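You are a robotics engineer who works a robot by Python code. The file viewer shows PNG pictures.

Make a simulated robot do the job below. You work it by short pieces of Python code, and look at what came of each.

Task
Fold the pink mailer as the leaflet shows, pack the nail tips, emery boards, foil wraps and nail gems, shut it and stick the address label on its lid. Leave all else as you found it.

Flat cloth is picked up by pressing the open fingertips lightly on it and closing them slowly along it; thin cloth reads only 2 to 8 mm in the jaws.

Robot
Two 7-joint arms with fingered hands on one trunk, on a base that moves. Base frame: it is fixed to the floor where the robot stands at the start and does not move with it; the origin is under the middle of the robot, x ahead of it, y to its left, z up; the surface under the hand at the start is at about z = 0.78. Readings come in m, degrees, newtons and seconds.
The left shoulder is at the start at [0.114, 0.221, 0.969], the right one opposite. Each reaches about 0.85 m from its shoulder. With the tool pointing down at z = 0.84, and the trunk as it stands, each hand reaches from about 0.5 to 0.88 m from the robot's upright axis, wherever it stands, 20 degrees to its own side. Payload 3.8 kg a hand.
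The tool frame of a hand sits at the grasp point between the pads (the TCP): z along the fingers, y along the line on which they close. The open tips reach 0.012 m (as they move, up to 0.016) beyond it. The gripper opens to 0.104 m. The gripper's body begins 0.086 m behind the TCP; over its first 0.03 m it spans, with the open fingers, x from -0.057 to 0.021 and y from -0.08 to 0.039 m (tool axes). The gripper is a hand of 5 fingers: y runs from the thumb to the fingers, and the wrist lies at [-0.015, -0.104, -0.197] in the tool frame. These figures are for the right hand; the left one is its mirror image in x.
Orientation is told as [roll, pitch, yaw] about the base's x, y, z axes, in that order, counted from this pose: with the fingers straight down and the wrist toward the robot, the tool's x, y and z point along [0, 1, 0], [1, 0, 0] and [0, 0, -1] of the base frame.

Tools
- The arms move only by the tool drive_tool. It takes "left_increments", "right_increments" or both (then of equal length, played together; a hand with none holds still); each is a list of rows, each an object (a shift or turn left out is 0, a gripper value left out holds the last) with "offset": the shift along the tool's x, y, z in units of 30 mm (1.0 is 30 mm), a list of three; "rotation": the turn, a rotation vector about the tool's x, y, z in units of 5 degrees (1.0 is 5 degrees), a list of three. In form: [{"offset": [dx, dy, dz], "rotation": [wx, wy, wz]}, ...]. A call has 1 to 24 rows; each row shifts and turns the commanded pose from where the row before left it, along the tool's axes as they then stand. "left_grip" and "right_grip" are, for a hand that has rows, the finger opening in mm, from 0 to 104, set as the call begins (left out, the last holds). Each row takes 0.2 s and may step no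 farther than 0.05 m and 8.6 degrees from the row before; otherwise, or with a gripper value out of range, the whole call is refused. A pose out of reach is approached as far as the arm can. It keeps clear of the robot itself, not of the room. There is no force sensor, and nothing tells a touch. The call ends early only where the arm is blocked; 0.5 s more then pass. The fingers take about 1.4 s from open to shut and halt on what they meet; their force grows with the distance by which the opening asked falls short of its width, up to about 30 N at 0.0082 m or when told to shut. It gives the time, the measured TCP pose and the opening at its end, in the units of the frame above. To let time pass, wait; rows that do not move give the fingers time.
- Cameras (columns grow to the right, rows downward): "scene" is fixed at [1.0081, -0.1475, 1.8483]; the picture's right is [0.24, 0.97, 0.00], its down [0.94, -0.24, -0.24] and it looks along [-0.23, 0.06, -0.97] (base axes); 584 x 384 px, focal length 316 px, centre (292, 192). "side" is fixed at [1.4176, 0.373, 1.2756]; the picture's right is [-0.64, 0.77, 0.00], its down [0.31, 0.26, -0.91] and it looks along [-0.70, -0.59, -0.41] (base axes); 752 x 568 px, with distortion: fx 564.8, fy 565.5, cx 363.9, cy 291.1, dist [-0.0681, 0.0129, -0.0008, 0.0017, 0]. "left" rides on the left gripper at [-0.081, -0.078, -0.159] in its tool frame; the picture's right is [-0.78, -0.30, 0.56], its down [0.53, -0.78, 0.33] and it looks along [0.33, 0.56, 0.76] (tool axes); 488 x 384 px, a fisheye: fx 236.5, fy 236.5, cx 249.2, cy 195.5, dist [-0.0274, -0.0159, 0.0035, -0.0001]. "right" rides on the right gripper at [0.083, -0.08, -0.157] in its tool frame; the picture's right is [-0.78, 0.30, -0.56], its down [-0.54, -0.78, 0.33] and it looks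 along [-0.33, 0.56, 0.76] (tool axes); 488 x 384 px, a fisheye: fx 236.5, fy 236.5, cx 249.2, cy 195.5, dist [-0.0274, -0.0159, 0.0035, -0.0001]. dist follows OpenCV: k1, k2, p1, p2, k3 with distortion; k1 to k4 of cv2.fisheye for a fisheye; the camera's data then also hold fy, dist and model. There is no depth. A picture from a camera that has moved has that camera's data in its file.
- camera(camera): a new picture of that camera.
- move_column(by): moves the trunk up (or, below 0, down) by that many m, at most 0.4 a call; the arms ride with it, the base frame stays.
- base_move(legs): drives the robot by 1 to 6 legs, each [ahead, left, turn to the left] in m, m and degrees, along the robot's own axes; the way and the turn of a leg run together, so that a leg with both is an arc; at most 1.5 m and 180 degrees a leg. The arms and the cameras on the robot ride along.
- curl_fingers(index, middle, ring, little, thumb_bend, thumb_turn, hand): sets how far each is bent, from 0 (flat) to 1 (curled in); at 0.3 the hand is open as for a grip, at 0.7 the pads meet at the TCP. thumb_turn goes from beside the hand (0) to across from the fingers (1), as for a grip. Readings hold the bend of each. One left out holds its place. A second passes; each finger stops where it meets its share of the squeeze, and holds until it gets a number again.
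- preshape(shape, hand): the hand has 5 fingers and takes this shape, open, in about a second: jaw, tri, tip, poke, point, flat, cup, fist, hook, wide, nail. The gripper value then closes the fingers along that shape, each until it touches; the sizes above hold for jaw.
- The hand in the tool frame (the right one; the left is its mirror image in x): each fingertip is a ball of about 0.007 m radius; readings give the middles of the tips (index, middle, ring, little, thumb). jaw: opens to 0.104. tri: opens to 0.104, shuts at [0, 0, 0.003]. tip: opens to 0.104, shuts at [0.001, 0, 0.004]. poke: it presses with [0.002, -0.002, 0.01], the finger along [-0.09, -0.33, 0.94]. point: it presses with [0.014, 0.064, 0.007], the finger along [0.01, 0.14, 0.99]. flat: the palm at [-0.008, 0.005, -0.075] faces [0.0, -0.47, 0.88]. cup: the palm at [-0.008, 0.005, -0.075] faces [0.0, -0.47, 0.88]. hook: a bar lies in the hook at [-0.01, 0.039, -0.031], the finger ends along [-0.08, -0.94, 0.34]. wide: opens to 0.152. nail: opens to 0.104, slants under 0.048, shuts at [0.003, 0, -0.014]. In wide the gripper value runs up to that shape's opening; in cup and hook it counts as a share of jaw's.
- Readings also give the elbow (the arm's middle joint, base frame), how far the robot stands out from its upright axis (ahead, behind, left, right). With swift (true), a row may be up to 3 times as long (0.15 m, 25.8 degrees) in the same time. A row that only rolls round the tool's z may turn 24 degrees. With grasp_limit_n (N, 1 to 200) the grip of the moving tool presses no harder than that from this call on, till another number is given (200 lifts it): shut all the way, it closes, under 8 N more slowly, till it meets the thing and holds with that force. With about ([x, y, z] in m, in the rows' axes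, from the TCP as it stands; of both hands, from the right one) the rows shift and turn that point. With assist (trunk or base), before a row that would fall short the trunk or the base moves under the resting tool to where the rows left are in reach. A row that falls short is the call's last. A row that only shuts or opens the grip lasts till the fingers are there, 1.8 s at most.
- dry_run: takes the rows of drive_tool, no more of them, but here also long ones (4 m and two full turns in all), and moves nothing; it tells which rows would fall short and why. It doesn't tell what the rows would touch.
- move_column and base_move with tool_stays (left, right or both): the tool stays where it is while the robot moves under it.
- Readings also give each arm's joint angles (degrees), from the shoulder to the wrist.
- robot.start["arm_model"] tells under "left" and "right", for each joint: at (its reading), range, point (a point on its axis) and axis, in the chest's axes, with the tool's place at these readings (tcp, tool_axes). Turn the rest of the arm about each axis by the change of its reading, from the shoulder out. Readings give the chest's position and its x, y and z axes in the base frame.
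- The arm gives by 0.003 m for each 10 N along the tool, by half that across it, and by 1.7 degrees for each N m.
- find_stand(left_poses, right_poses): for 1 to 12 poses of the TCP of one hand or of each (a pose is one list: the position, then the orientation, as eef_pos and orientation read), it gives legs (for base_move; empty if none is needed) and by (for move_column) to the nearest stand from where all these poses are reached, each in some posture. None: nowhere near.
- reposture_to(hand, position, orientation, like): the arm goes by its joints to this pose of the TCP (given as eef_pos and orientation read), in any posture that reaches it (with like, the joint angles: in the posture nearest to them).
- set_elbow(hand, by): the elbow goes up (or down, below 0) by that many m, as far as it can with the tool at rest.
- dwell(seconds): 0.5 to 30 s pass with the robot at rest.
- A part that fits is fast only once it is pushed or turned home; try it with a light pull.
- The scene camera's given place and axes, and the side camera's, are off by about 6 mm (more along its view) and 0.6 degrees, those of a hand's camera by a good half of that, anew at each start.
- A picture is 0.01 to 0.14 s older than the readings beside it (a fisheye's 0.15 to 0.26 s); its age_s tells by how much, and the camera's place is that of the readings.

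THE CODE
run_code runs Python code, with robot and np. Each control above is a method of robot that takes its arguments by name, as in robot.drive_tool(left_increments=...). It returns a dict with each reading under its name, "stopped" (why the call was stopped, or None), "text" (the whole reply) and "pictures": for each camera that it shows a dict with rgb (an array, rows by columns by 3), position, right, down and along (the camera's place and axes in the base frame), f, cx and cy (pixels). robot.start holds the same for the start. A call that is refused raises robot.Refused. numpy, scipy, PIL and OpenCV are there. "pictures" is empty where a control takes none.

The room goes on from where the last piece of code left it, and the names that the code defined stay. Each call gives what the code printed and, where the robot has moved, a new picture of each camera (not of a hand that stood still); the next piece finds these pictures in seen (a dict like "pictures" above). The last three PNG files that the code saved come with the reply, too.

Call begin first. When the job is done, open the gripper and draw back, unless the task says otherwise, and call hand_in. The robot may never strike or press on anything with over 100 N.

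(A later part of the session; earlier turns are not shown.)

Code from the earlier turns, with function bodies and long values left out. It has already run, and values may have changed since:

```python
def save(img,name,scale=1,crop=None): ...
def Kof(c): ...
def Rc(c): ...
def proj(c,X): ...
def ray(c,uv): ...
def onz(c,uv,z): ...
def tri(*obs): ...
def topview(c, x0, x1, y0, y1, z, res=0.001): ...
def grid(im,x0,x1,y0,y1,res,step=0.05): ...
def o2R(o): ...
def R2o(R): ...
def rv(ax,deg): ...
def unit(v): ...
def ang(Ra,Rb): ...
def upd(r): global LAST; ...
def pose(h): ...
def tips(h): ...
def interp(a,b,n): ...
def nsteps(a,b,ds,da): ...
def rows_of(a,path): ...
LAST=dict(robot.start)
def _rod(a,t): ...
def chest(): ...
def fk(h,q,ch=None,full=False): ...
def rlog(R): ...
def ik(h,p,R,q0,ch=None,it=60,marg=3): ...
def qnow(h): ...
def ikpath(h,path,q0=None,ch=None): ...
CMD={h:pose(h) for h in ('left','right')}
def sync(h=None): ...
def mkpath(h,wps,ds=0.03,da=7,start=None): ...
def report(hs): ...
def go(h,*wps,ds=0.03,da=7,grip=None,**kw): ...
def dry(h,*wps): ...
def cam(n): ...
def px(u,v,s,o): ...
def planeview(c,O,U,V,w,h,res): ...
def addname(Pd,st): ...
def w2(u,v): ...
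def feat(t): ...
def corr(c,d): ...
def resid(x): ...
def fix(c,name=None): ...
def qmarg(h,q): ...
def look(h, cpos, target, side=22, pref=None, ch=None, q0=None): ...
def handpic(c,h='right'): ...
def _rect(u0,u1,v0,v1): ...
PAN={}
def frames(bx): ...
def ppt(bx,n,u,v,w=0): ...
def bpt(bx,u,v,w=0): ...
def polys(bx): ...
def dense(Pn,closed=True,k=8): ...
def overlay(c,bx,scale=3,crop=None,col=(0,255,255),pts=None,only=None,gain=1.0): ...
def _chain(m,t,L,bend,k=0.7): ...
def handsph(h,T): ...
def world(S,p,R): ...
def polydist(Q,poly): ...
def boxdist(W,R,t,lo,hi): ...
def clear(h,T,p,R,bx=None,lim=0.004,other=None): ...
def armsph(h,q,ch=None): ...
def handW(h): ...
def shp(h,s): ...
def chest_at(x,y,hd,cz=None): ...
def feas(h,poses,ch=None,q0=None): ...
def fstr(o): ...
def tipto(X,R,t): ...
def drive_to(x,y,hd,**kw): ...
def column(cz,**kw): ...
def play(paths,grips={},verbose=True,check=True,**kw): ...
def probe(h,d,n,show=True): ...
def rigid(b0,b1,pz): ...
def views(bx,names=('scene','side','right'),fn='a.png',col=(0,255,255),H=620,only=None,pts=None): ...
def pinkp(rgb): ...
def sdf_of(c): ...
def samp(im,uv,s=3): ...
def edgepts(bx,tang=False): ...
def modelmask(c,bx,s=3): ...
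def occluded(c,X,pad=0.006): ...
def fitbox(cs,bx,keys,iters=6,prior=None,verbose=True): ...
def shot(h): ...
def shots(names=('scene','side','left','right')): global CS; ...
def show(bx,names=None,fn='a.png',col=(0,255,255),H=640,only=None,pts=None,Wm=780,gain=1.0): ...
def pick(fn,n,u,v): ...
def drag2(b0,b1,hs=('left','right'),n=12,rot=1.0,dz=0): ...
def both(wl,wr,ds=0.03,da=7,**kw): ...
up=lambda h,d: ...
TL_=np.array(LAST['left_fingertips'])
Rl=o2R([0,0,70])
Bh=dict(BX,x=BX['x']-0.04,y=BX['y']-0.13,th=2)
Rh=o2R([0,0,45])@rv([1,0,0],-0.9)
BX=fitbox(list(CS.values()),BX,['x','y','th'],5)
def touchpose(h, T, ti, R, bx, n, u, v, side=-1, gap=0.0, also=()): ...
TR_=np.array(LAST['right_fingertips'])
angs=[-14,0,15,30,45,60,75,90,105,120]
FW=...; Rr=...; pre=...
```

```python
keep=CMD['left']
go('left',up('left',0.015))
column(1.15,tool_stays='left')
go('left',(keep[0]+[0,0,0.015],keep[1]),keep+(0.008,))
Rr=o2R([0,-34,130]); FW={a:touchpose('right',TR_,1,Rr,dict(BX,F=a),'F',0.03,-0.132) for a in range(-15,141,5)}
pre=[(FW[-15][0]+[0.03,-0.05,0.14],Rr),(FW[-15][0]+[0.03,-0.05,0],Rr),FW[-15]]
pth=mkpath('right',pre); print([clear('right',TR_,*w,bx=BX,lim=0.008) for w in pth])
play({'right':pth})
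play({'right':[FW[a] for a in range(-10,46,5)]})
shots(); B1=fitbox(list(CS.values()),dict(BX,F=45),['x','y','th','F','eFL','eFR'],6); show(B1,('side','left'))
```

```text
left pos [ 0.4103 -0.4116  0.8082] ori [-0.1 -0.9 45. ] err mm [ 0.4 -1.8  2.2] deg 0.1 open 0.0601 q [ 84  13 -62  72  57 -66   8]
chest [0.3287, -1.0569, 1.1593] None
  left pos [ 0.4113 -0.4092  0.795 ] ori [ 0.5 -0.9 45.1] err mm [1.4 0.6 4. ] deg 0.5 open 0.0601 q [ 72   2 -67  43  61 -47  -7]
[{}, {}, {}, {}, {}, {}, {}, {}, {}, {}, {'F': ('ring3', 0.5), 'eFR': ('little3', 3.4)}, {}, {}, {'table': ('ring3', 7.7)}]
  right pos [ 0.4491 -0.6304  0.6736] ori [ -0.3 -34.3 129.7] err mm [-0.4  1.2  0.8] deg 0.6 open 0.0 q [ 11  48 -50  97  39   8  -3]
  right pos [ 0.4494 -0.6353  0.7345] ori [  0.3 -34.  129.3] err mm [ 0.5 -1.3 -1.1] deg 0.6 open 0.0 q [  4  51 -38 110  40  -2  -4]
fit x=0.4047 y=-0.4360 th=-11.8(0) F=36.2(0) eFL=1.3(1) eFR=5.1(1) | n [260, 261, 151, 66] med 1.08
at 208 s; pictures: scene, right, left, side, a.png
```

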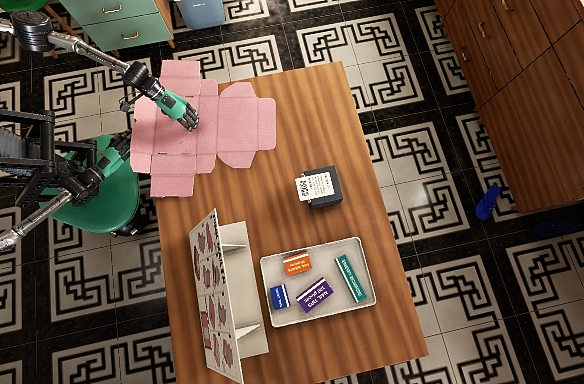

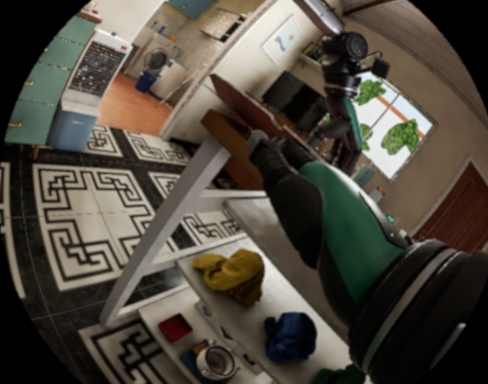

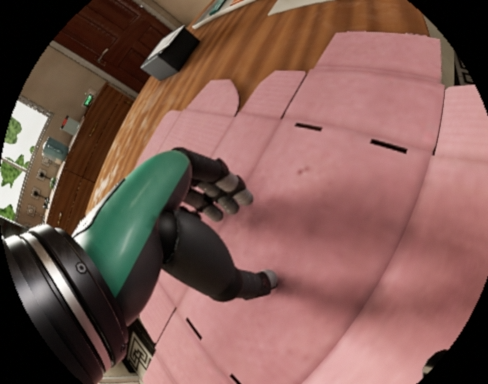

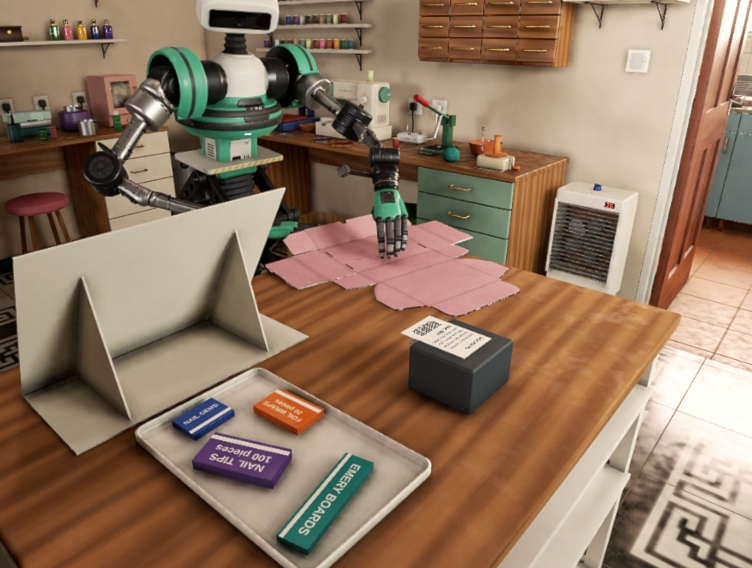

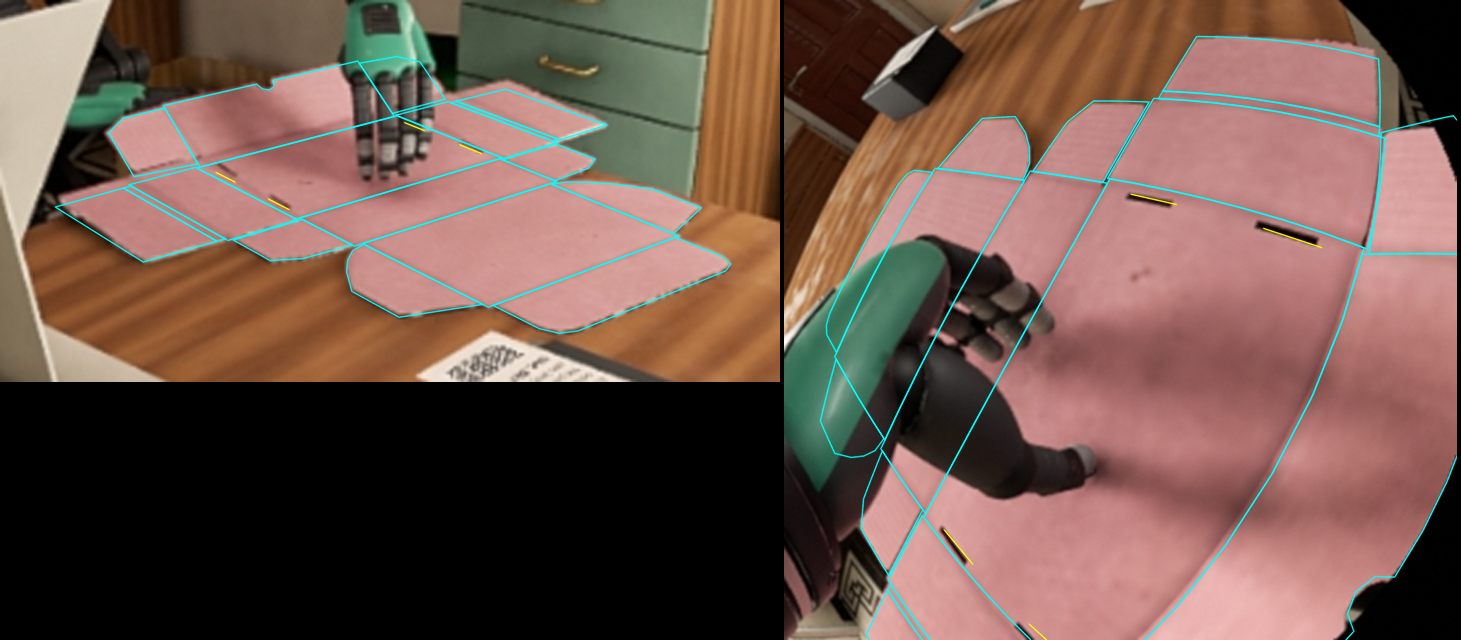

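```python
report(['left']); print(tips('left')); print(LAST['left_fingertips'],LAST['right_fingertips'])
B1=fitbox([CS[n] for n in ('scene','side','left')],dict(B1),['x','y','z','th','rx','ry','F','K','sR','sL'],6); show(B1,('side','left'))
save(CS['side']['rgb'],'b.png',5,(250,190,540,340))
```

```text
left pos [ 0.4123 -0.4095  0.801 ] ori [ 0.5 -0.6 45.2] err mm [ 2.4  0.3 10. ] deg 0.6 open 0.0594 q [ 72   2 -67  43  61 -48  -7]
[[ 0.4428 -0.3876  0.7973]
 [ 0.4305 -0.3755  0.7973]
 [ 0.4185 -0.3642  0.8008]
 [ 0.4098 -0.352   0.814 ]
 [ 0.3855 -0.4359  0.7975]]
[[-0.0063, 0.037, 0.004], [0.011, 0.0369, 0.0042], [0.0275, 0.0365, 0.0008], [0.0424, 0.0392, -0.0122], [0.0004, -0.0377, 0.0031]] [[0.0104, 0.0955, -0.0238], [-0.0096, 0.1067, -0.0179], [-0.0335, 0.0944, -0.0207], [-0.0552, 0.0755, -0.0354], [0.0401, 0.058, -0.0474]]
fit x=0.4050 y=-0.4349 z=0.7884 th=-11.9(0) rx=-3.9(0) ry=0.8(0) F=24.1(1) K=3.8(0) sR=0.5(0) sL=-0.7(1) | n [273, 258, 146] med 0.65
at 208 s; pictures: a.png, b.png
```

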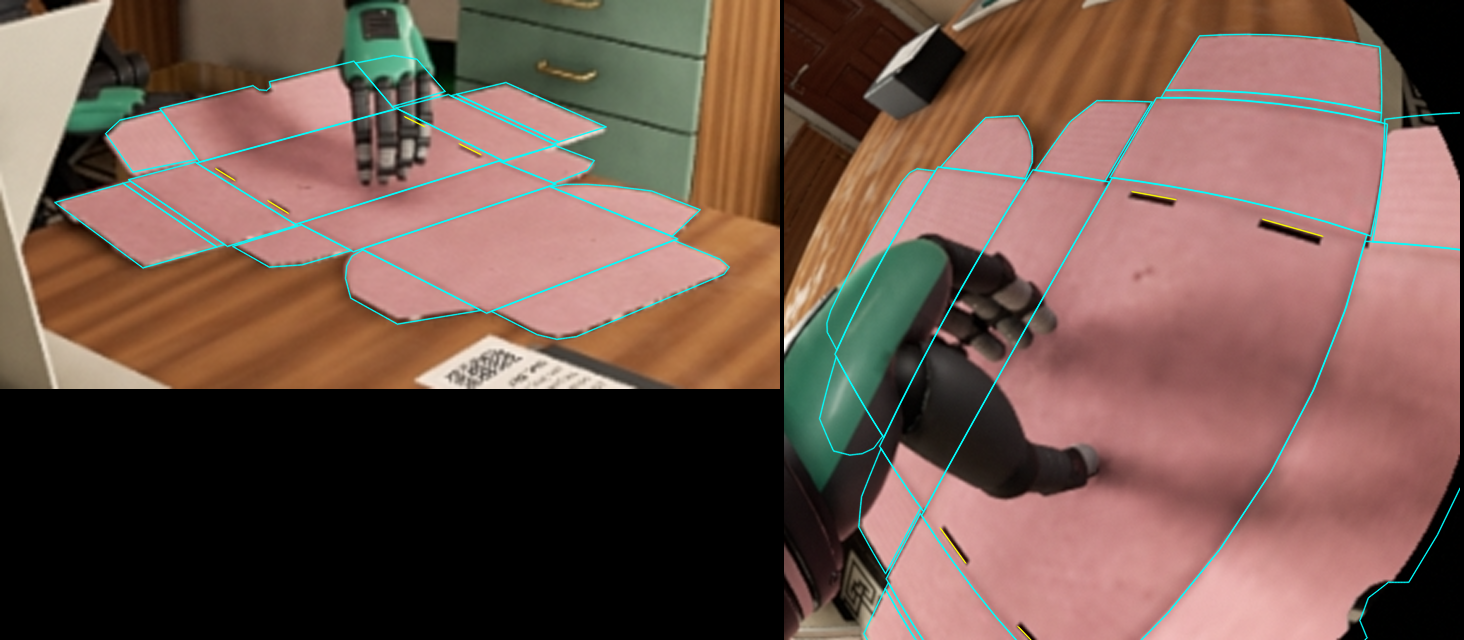

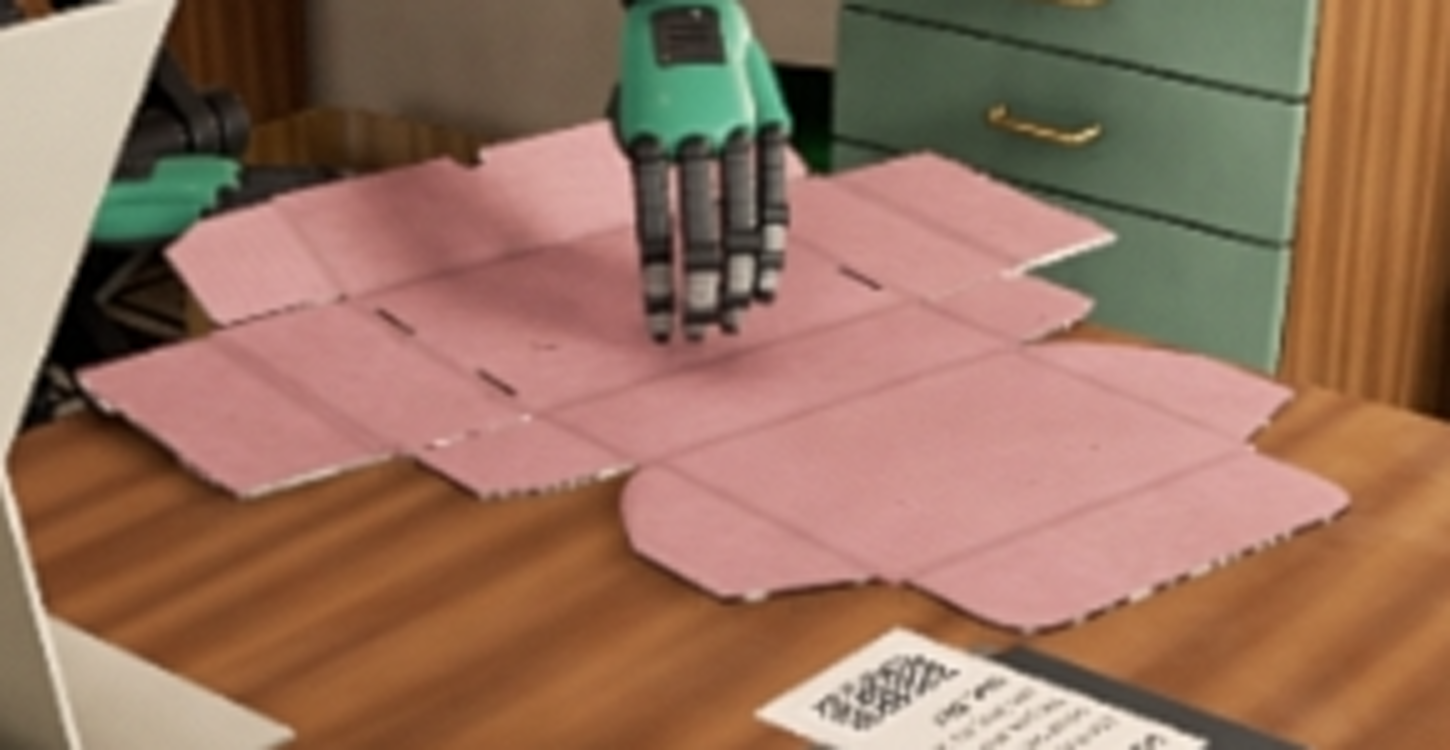

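```python
play({'right':[FW[a] for a in range(40,-11,-5)]})
report(['left']); print(LAST['right_fingertips'])
shots(); B1=fitbox([CS[n] for n in ('scene','side','left')],dict(BX,F=10),['x','y','z','th','rx','ry','F','K','sR','sL'],6); show(B1,('side','left'))
```

```text
right pos [ 0.4493 -0.6344  0.6804] ori [ -0.2 -34.2 129.7] err mm [0.5 0.3 1.5] deg 0.5 open 0.0 q [ 10  48 -48  99  38   6  -3]
  left pos [ 0.4103 -0.4094  0.7958] ori [ 0.5 -0.8 45.1] err mm [0.4 0.4 4.8] deg 0.5 open 0.0594 q [ 72   2 -67  43  61 -47  -7]
[[0.0104, 0.0955, -0.0238], [-0.0096, 0.1067, -0.0179], [-0.0325, 0.0986, -0.0249], [-0.0545, 0.0751, -0.0359], [0.0401, 0.058, -0.0474]]
fit x=0.4056 y=-0.4348 z=0.7850 th=-11.9(0) rx=-0.9(0) ry=0.7(0) F=3.5(1) K=0.7(0) sR=0.2(0) sL=-1.0(1) | n [267, 247, 151] med 0.60
at 210 s; pictures: scene, right, left, side, a.png
```

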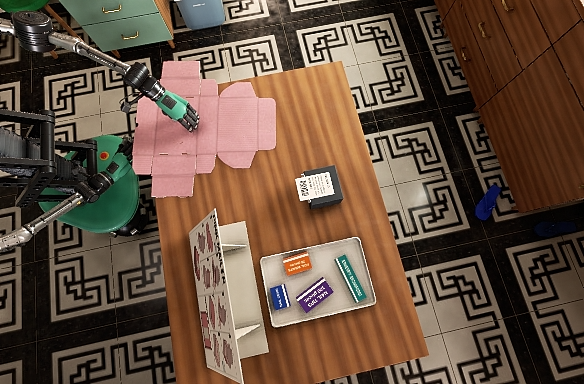

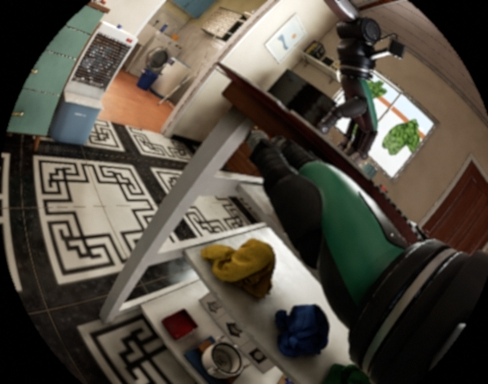

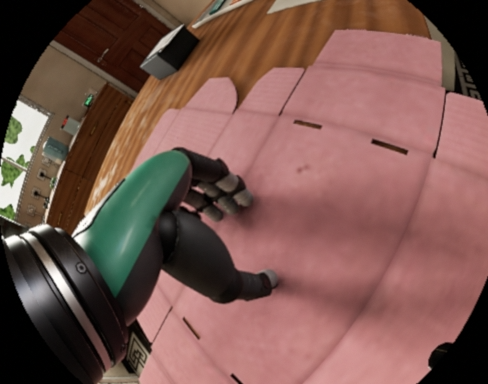

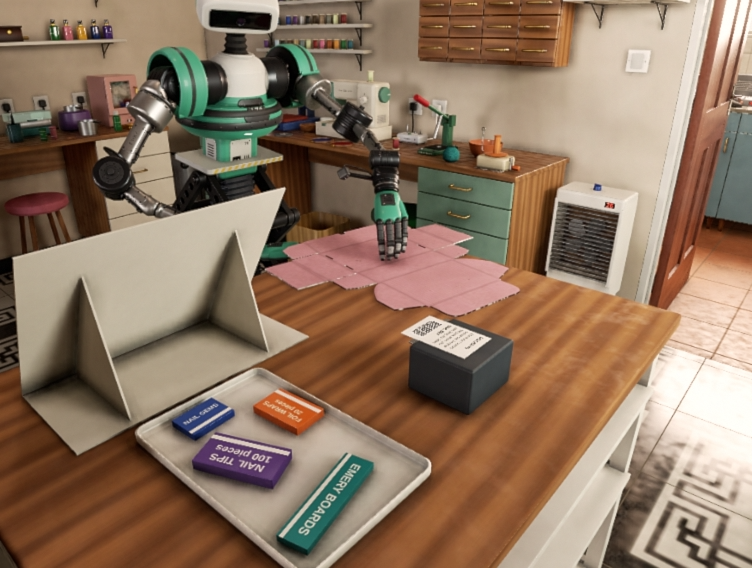

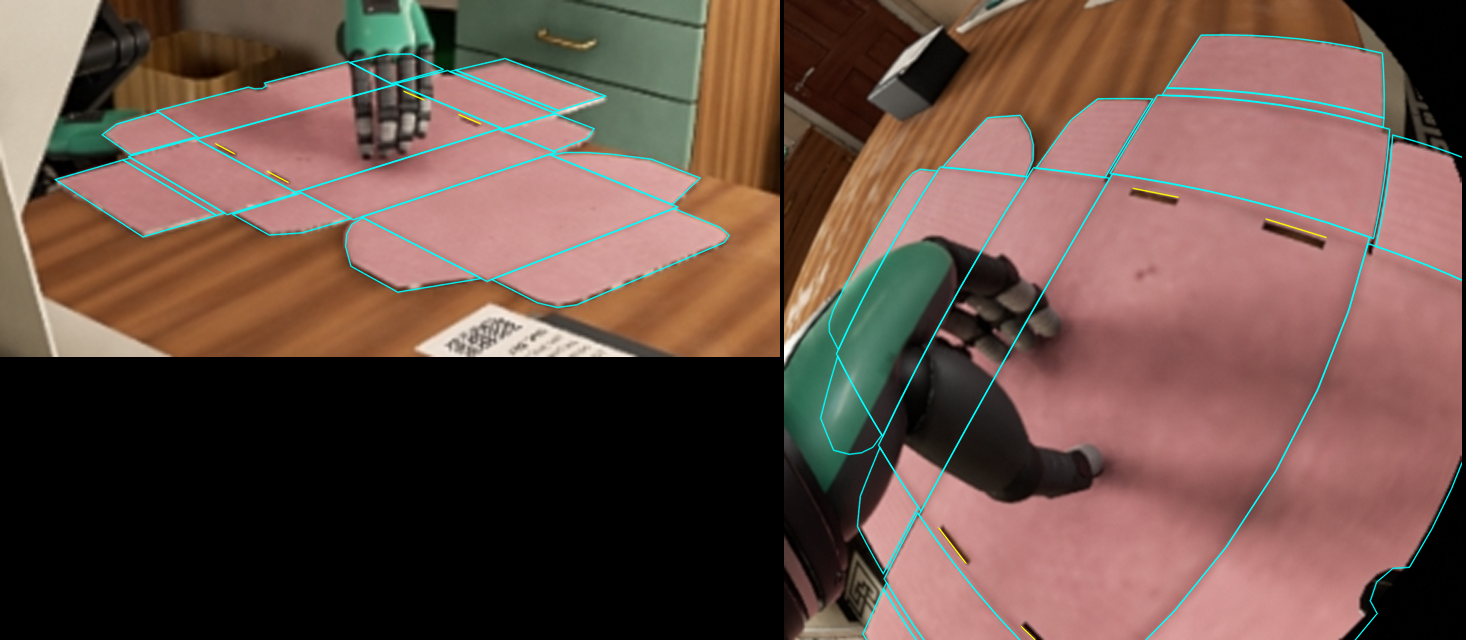

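```python
BX.update(x=0.4048,y=-0.4360,th=-12.1)
Rh=CMD['left'][1]; TLh=np.array(LAST['left_fingertips'])
w=(bpt(BX,0.0,-0.010,0.008),Rh); print(clear('left',TLh,*w,bx=dict(BX,F=92),lim=0.02))
go('left',up('left',0.015),(w[0]+[0,0,0.015],Rh),w+(0.008,))
FW={a:touchpose('right',TR_,1,Rr,dict(BX,F=a),'F',0.03,-0.135) for a in range(-15,141,5)}
for a0,a1 in ((-10,30),(35,60),(65,90)):
    play({'right':[FW[a] for a in range(a0,a1+1,5)]}); report(['left']); print(LAST['right_fingertips'][1:4])
    shots(); B1=fitbox([CS[n] for n in ('scene','side')],dict(BX,F=a1-8),['x','y','th','rx','F'],6)
show(B1,('side','left'))
```

```text
{'base': ('thumb3', -3.8), 'F': ('thumb1', 7.3), 'table': ('thumb3', -0.8)}
  left pos [ 0.4034 -0.4441  0.7949] ori [ 0.5 -0.8 45.1] err mm [0.7 1.7 4.9] deg 0.5 open 0.0609 q [ 68  11 -69  61  54 -50   4]
  right pos [ 0.4497 -0.6396  0.7242] ori [  0.2 -33.9 129.3] err mm [ 0.6  0.1 -0.6] deg 0.6 open 0.0 q [  3  51 -39 109  39  -1  -4]
  left pos [ 0.4036 -0.4438  0.7949] ori [ 0.5 -0.6 45. ] err mm [0.9 2.  4.9] deg 0.6 open 0.059 q [ 68  10 -69  61  55 -50   3]
[[-0.0096, 0.1067, -0.0179], [-0.0319, 0.095, -0.0203], [-0.0547, 0.0754, -0.0352]]
fit x=0.4066 y=-0.4337 th=-11.0(0) rx=0.1(0) F=28.3(1) | n [295, 271] med 0.85
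  right pos [ 0.4524 -0.6272  0.7479] ori [ -0.1 -34.  129.7] err mm [ 0.7  0.4 -1.3] deg 0.4 open 0.0 q [  5  52 -38 112  40  -4  -2]
  left pos [ 0.4055 -0.4445  0.7958] ori [ 0.5 -0.9 45. ] err mm [2.8 1.3 5.8] deg 0.5 open 0.0576 q [ 68  10 -68  61  55 -50   3]
[[-0.0096, 0.1067, -0.0179], [-0.0308, 0.0985, -0.0261], [-0.0546, 0.0759, -0.0375]]
fit x=0.4086 y=-0.4296 th=-9.4(0) rx=0.1(0) F=51.6(1) | n [293, 273] med 0.81
  right pos [ 0.4573 -0.604   0.7661] ori [  0.1 -34.1 129.6] err mm [ 0.7  0.5 -0.4] deg 0.4 open 0.0 q [ 11  54 -41 111  43  -5  -1]
  left pos [ 0.4046 -0.4433  0.7948] ori [ 0.5 -1.  45. ] err mm [1.9 2.5 4.8] deg 0.5 open 0.0589 q [ 68  10 -69  61  55 -50   3]
[[-0.0096, 0.1067, -0.0179], [-0.0313, 0.0957, -0.0214], [-0.055, 0.0759, -0.036]]
fit x=0.4100 y=-0.4106 th=-2.4(0) rx=0.2(0) F=33.6(1) | n [279, 283] med 0.67
at 219 s; pictures: scene, right, left, side, a.png
```

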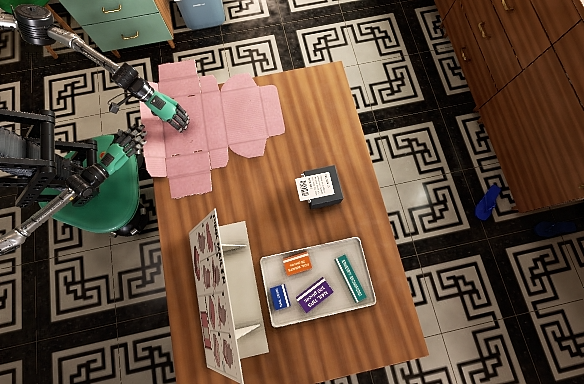

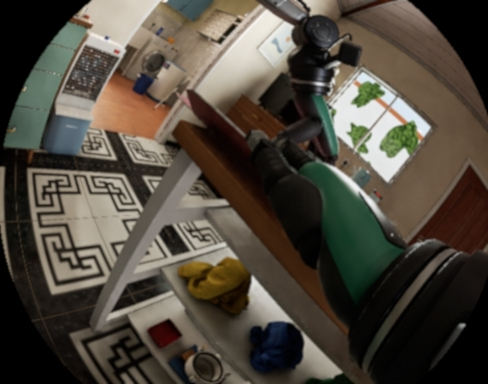

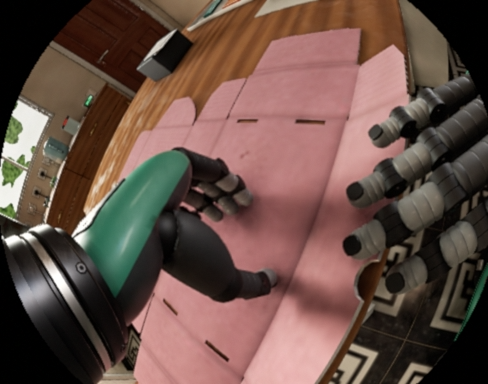

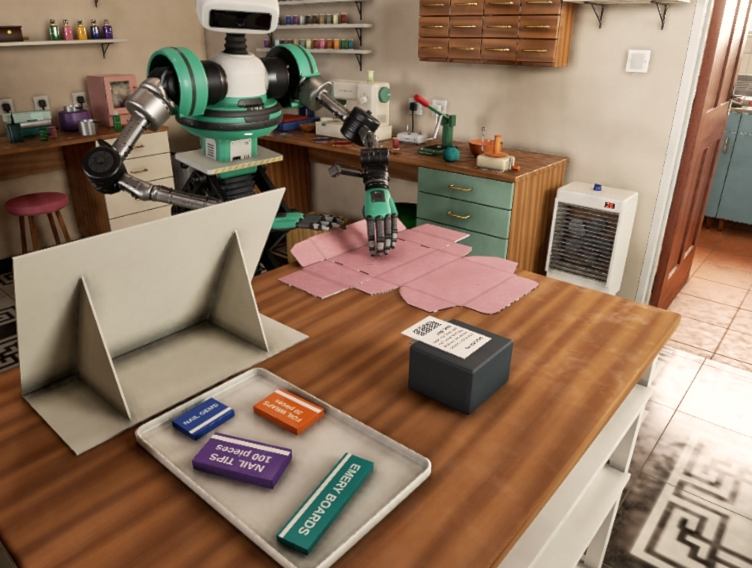

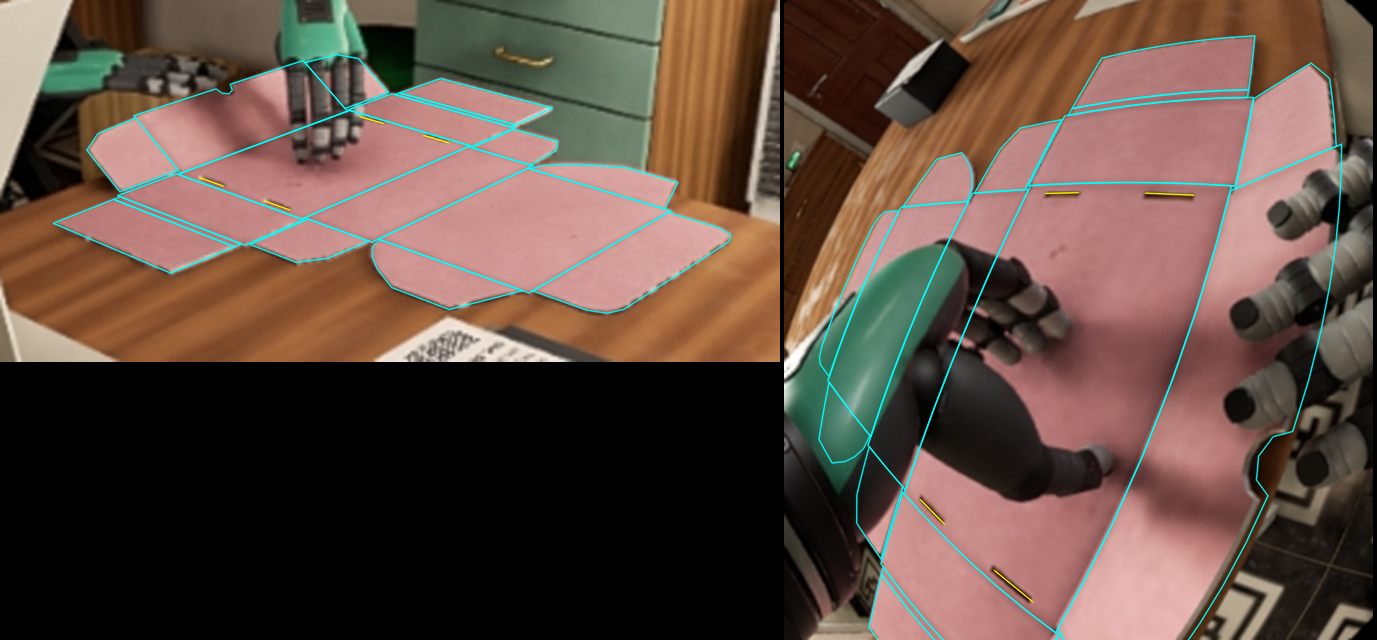

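```python
BX=dict(B1,rx=0)
go('right',(CMD['right'][0]+[0.02,-0.05,0.015],None))
both([up('left',0.10)],[(CMD['right'][0]+[0.02,0,0.15],None)])
Rr=o2R([0,-30,108]); Rh=o2R([0,0,25])@rv([1,0,0],-0.9)
for st in ((0.17,-1.0,68,1.15),(0.17,-1.03,68,1.12),(0.12,-1.0,62,1.12),(0.2,-1.0,72,1.15)):
    ch=chest_at(*st); FWs=[touchpose('right',TR_,1,Rr,dict(BX,F=a),'F',0.0,-0.13) for a in (25,70,120)]
    print(st,'R',fstr(feas('right',[(FWs[0][0]+[0,-0.04,0.05],Rr)]+FWs,ch)),'| L',fstr(feas('left',[(bpt(BX,0,0.01,0.01),Rh)],ch))[:50])
```

```text
right pos [ 0.4781 -0.6546  0.7829] ori [  0.  -34.2 129.6] err mm [ 1.5 -0.1  1.4] deg 0.4 open 0.0 q [ -6  60 -27 121  40  -3   1]
  left pos [ 0.4033 -0.4451  0.8916] ori [ 0.6 -1.  45. ] err mm [0.6 0.7 1.6] deg 0.6 open 0.0613 q [ 75  14 -66  70  57 -61   8]
  right pos [ 0.4983 -0.6546  0.9308] ori [  0.1 -34.1 129.6] err mm [ 1.7 -0.1 -0.7] deg 0.4 open 0.0 q [-29  75  14 140  54 -14  10]
(0.17, -1.0, 68, 1.15) R err 0.000 marg 17 q [  0  61 -34 127   2 -15  40] [ 32  49 -56 107  16 -16  33] | L err 0.000 marg 38 q [ 67  15 -62  61  58 -52  -6] 
(0.17, -1.03, 68, 1.12) R err 0.000 marg 15 q [ 10  62 -37 129  10 -20  37] [ 38  48 -55 108  23 -20  28] | L err 0.000 marg 38 q [ 73  15 -61  59  61 -55  -8] 
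(0.12, -1.0, 62, 1.12) R err 0.000 marg 18 q [ 15  66 -40 126  33 -12  17] [ 42  50 -59 105  46 -16   7] | L err 0.000 marg 41 q [ 70  18 -60  66  55 -56   2] 
(0.2, -1.0, 72, 1.15) R err 0.000 marg 13 q [ -7  60 -32 131 -14 -19  53] [ 26  50 -53 111   2 -19  45] | L err 0.000 marg 37 q [ 67  14 -63  62  60 -52  -9]
at 221 s; pictures: scene, right, left, side
```

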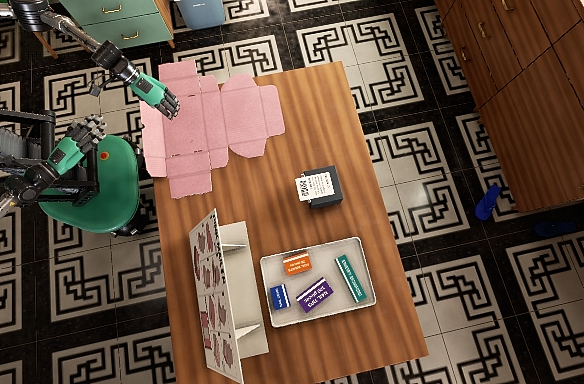

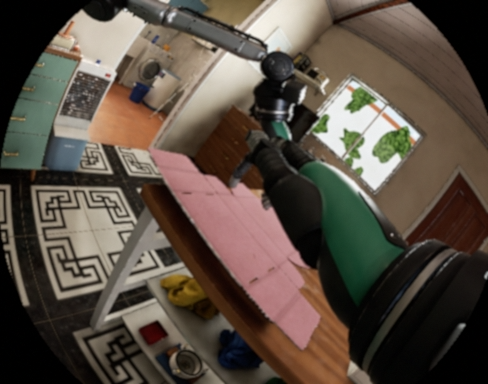

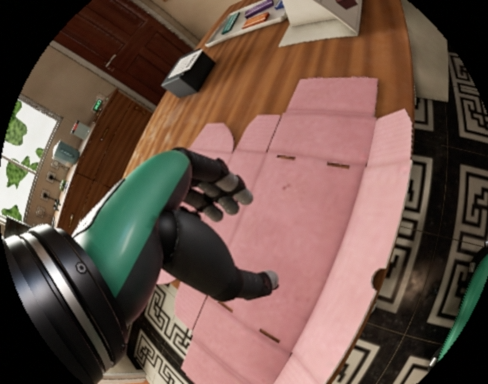

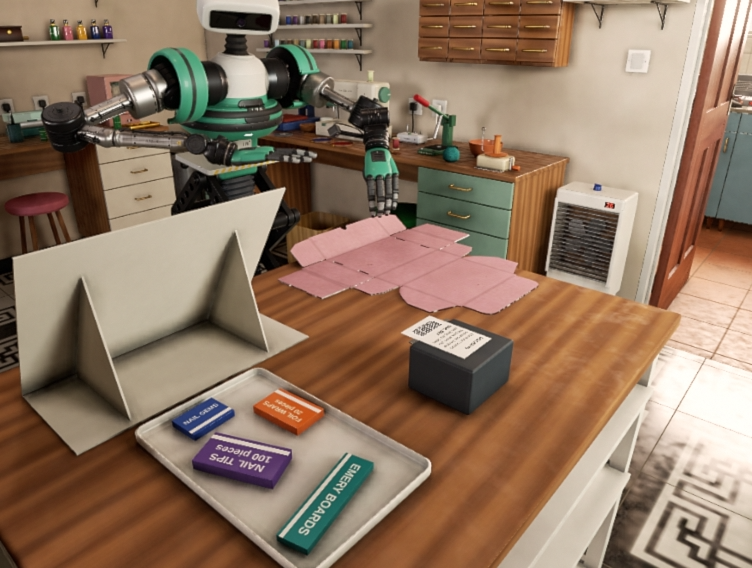

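```python
drive_to(0.13,-1.02,63)
Rh=o2R([0,0,15])@rv([1,0,0],-0.8)
go('left',(bpt(BX,0.0,0.005,0.05),Rh),grip=95)
shots(); BX=fitbox([CS[n] for n in ('scene','side','left')],BX,['x','y','th','F'],6)
TLh=np.array(LAST['left_fingertips']); w=(bpt(BX,0.0,0.005,0.005),Rh)
print(clear('left',TLh,*w,bx=dict(BX,F=122),lim=0.02))
go('left',w+(0.008,)); print(tips('left')[:,2],LAST['left_fingertips'])
TR_=np.array(LAST['right_fingertips']); Rr=o2R([0,-32,103])
def rad(a): return -0.076-np.interp(a,[20,60,120],[0.05,0.054,0.054])
FW={a:touchpose('right',TR_,1,Rr,dict(BX,F=a),'F',0.0,rad(a)) for a in range(20,141,5)}
pre=[(FW[25][0]+[0,-0.05,0.10],Rr),(FW[25][0]+[0,-0.05,0],Rr),FW[25]]
def chk(h,T,path,bx,lim=0.006,other=True):
    S=handsph(h,T); oth=handW('left' if h=='right' else 'right') if other else None; best={}
    for i,w in enumerate(path):
        b=bx[i] if isinstance(bx,list) else bx
        for k,v in clear(h,S,*w,bx=b,lim=lim,other=oth).items():
            if k not in best or v[1]<best[k][1]: best[k]=v+(i,)
    o=ikpath(h,path[::2]+path[-1:]); print(h,len(path),'clear',best,'ik %.4f'%max(a+b*0.004 for q,a,b in o),'marg %.0f'%min(qmarg(h,q) for q,a,b in o))
pth=mkpath('right',pre,0.015); chk('right',TR_,pth,BX)
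for a in (30,60,90,120): print(a,clear('right',TR_,*FW[a],bx=dict(BX,F=a),lim=0.008,other=handW('left')))
```

```text
base [0.1293, -1.0218, 63.1] None
  left pos [ 0.4102 -0.4044  0.8323] ori [ 0.  -0.7 15.2] err mm [-0.   1.2  0.3] deg 0.2 open 0.0963 q [ 73  12 -61  48  70 -55 -22]
fit x=0.4096 y=-0.4119 th=-2.5(0) F=34.4(1) | n [281, 292, 150] med 0.80
{'base': ('thumb3', -7.1), 'F': ('thumb1', 8.3), 'K': ('little3', 17.8), 'table': ('thumb3', -4.1)}
  left pos [ 0.4103 -0.4068  0.7928] ori [ 0.2 -1.4 15.3] err mm [0.5 0.1 5.8] deg 0.7 open 0.0953 q [ 70  10 -60  44  70 -50 -26]
[0.7903 0.7914 0.7938 0.8099 0.7886] [[-0.0062, 0.0547, 0.0038], [0.0111, 0.0541, 0.0028], [0.0269, 0.0548, 0.0004], [0.043, 0.0526, -0.0157], [0.0001, -0.0563, 0.0028]]
right 20 clear {'table': ('ring3', 5.1, 19)} ik 0.0000 marg 6
30 {'F': ('middle3', 0.0)}
60 {'F': ('middle3', 0.0)}
90 {'F': ('middle3', 0.0)}
120 {'F': ('middle3', -0.0)}
at 227 s; pictures: scene, right, left, side
```

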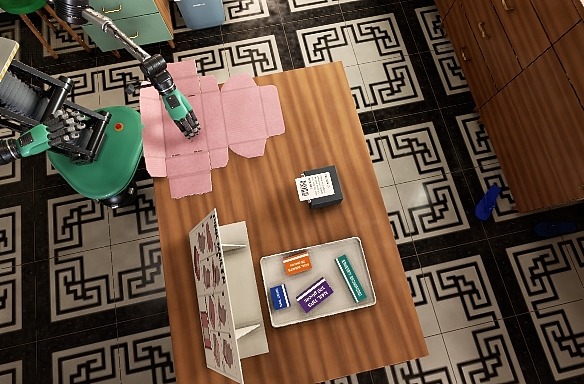

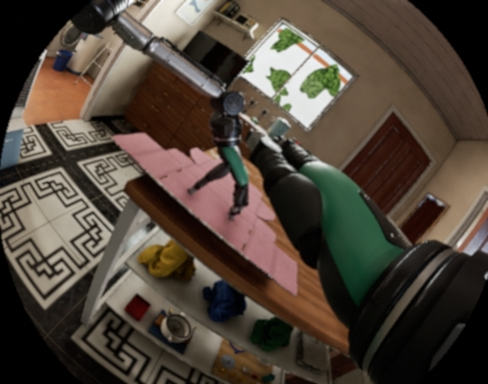

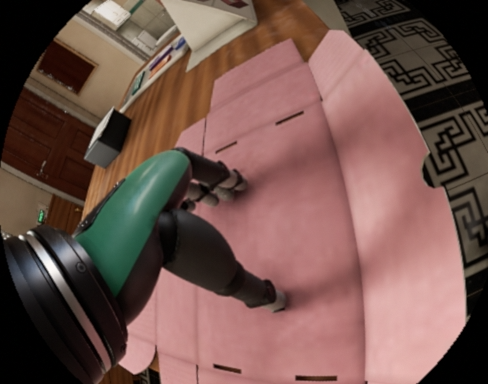

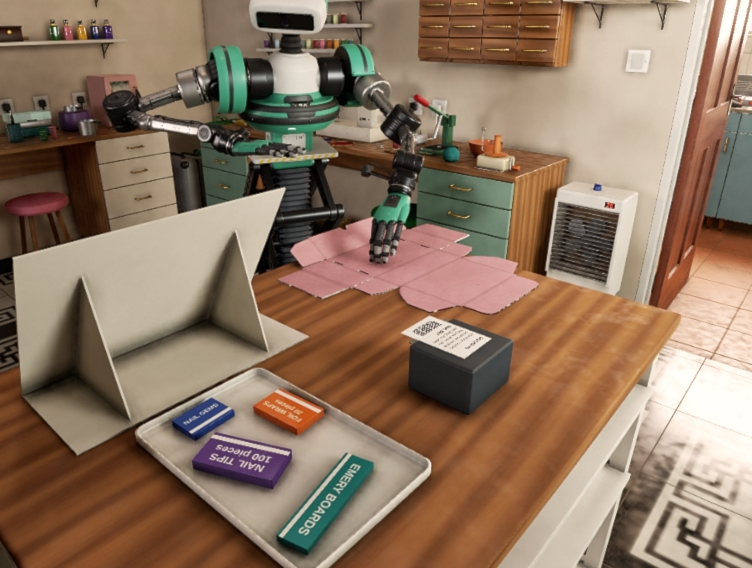

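```python
go('left',up('left',-0.0025))
play({'right':pth[:-1]})
play({'right':[FW[a] for a in range(30,91,5)]}); report(['left']); print(LAST['right_fingertips'][1:4])
shots(); B1=fitbox([CS[n] for n in ('scene','side','left')],dict(BX,F=80),['x','y','th','rx','F'],6)
show(B1,('side','left'))
```

```text
left pos [ 0.4107 -0.407   0.7928] ori [ 0.5 -1.6 15.3] err mm [ 0.9 -0.1  8.3] deg 1.0 open 0.0962 q [ 70  10 -60  44  70 -50 -26]
  right pos [ 0.4136 -0.6291  0.7245] ori [ -0.2 -32.2 102.8] err mm [0.5 1.5 0.1] deg 0.4 open 0.0 q [ 10  41 -39 104  33 -10   0]
  right pos [ 0.4144 -0.5765  0.7648] ori [ -0.1 -32.4 103. ] err mm [-0.5  0.4  0.5] deg 0.4 open 0.0 q [ 20  38 -41 102  36 -17   0]
  left pos [ 0.4101 -0.4066  0.7929] ori [ 0.3 -1.2 15.5] err mm [0.3 0.3 8.4] deg 0.7 open 0.0954 q [ 70  10 -60  43  70 -50 -26]
[[-0.0109, 0.1064, -0.0188], [-0.0318, 0.0943, -0.0209], [-0.055, 0.0759, -0.036]]
fit x=0.4105 y=-0.4106 th=-2.2(0) rx=0.1(0) F=87.7(1) | n [254, 276, 135] med 0.66
at 236 s; pictures: scene, right, side, a.png
```

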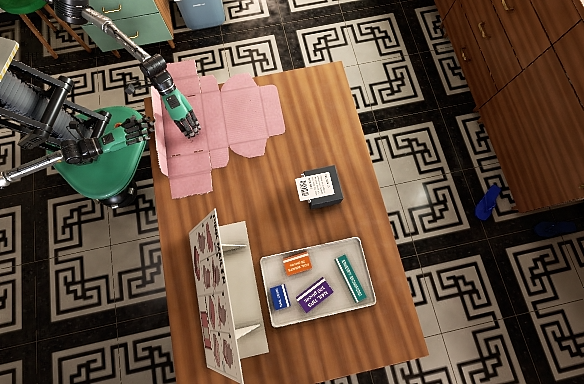

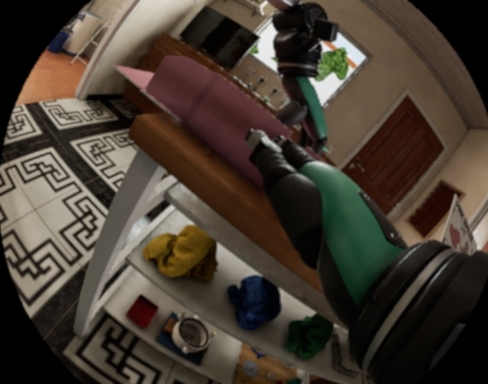

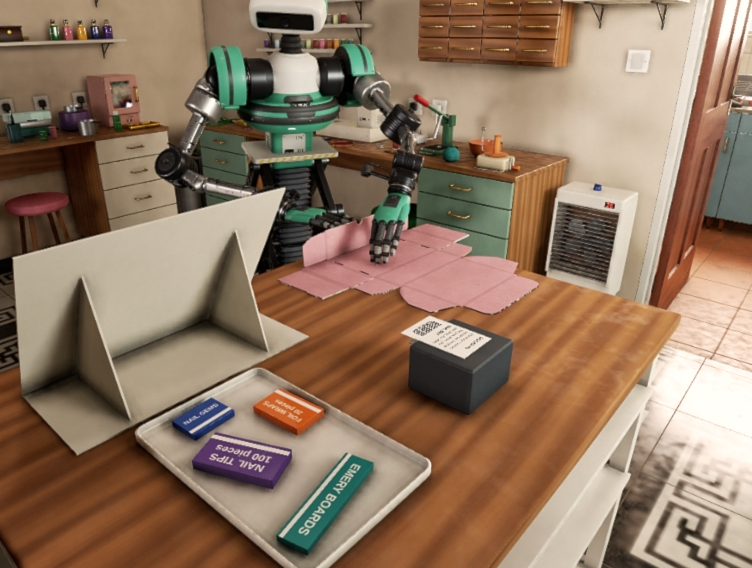

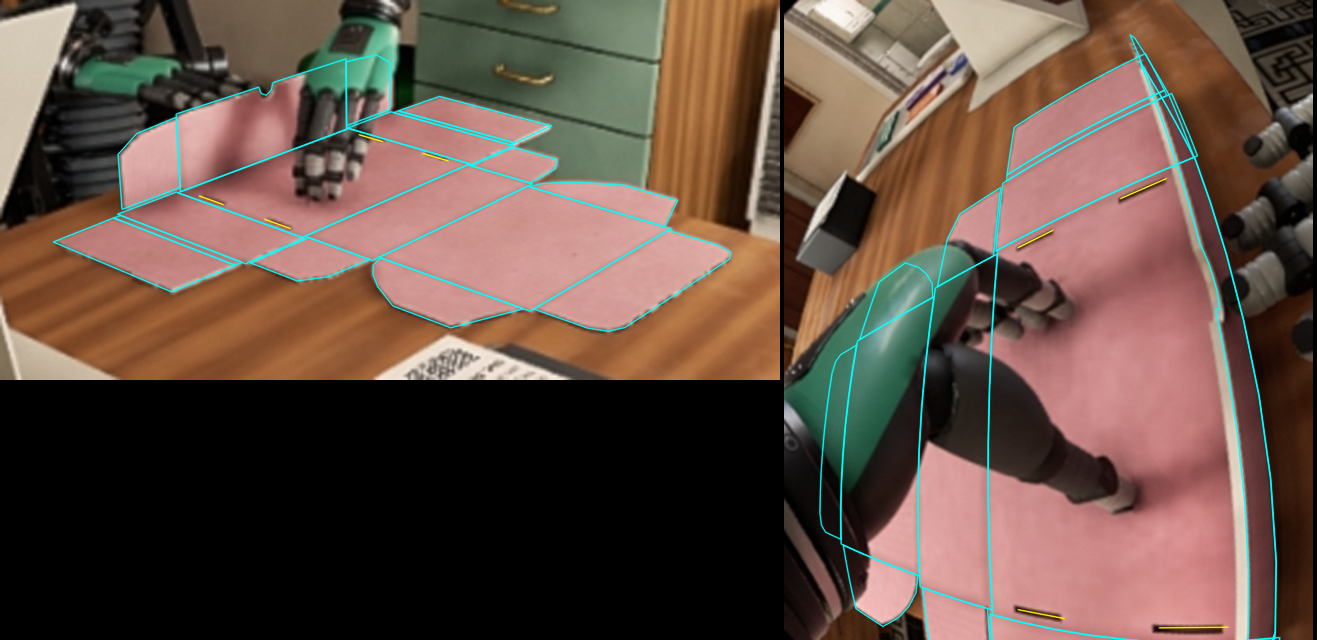

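```python
play({'right':[FW[a] for a in range(95,111,5)]})
shots(); B1=fitbox([CS[n] for n in ('scene','side','left')],dict(BX,F=108),['x','y','th','F'],5); show(B1,('side','left'),'b.png')
play({'right':[FW[a] for a in range(105,69,-5)]})
shots(); B2=fitbox([CS[n] for n in ('scene','side','left')],dict(BX,F=85),['x','y','th','F'],5); show(B2,('side','left'))
```

```text
right pos [ 0.4162 -0.5567  0.7644] ori [ -0.1 -32.8 103. ] err mm [0.5 1.3 0.6] deg 0.8 open 0.0 q [ 24  36 -43  98  38 -16  -1]
fit x=0.4097 y=-0.4107 th=-2.1(0) F=101.3(1) | n [250, 268, 116] med 0.70
  right pos [ 0.4135 -0.5941  0.763 ] ori [ -0.2 -33.3 103. ] err mm [-0.6  0.8  4.7] deg 1.3 open 0.0 q [ 17  40 -40 104  35 -15   1]
fit x=0.4098 y=-0.4098 th=-2.3(0) F=70.2(0) | n [254, 280, 116] med 0.70
at 240 s; pictures: scene, right, side, b.png, a.png
```

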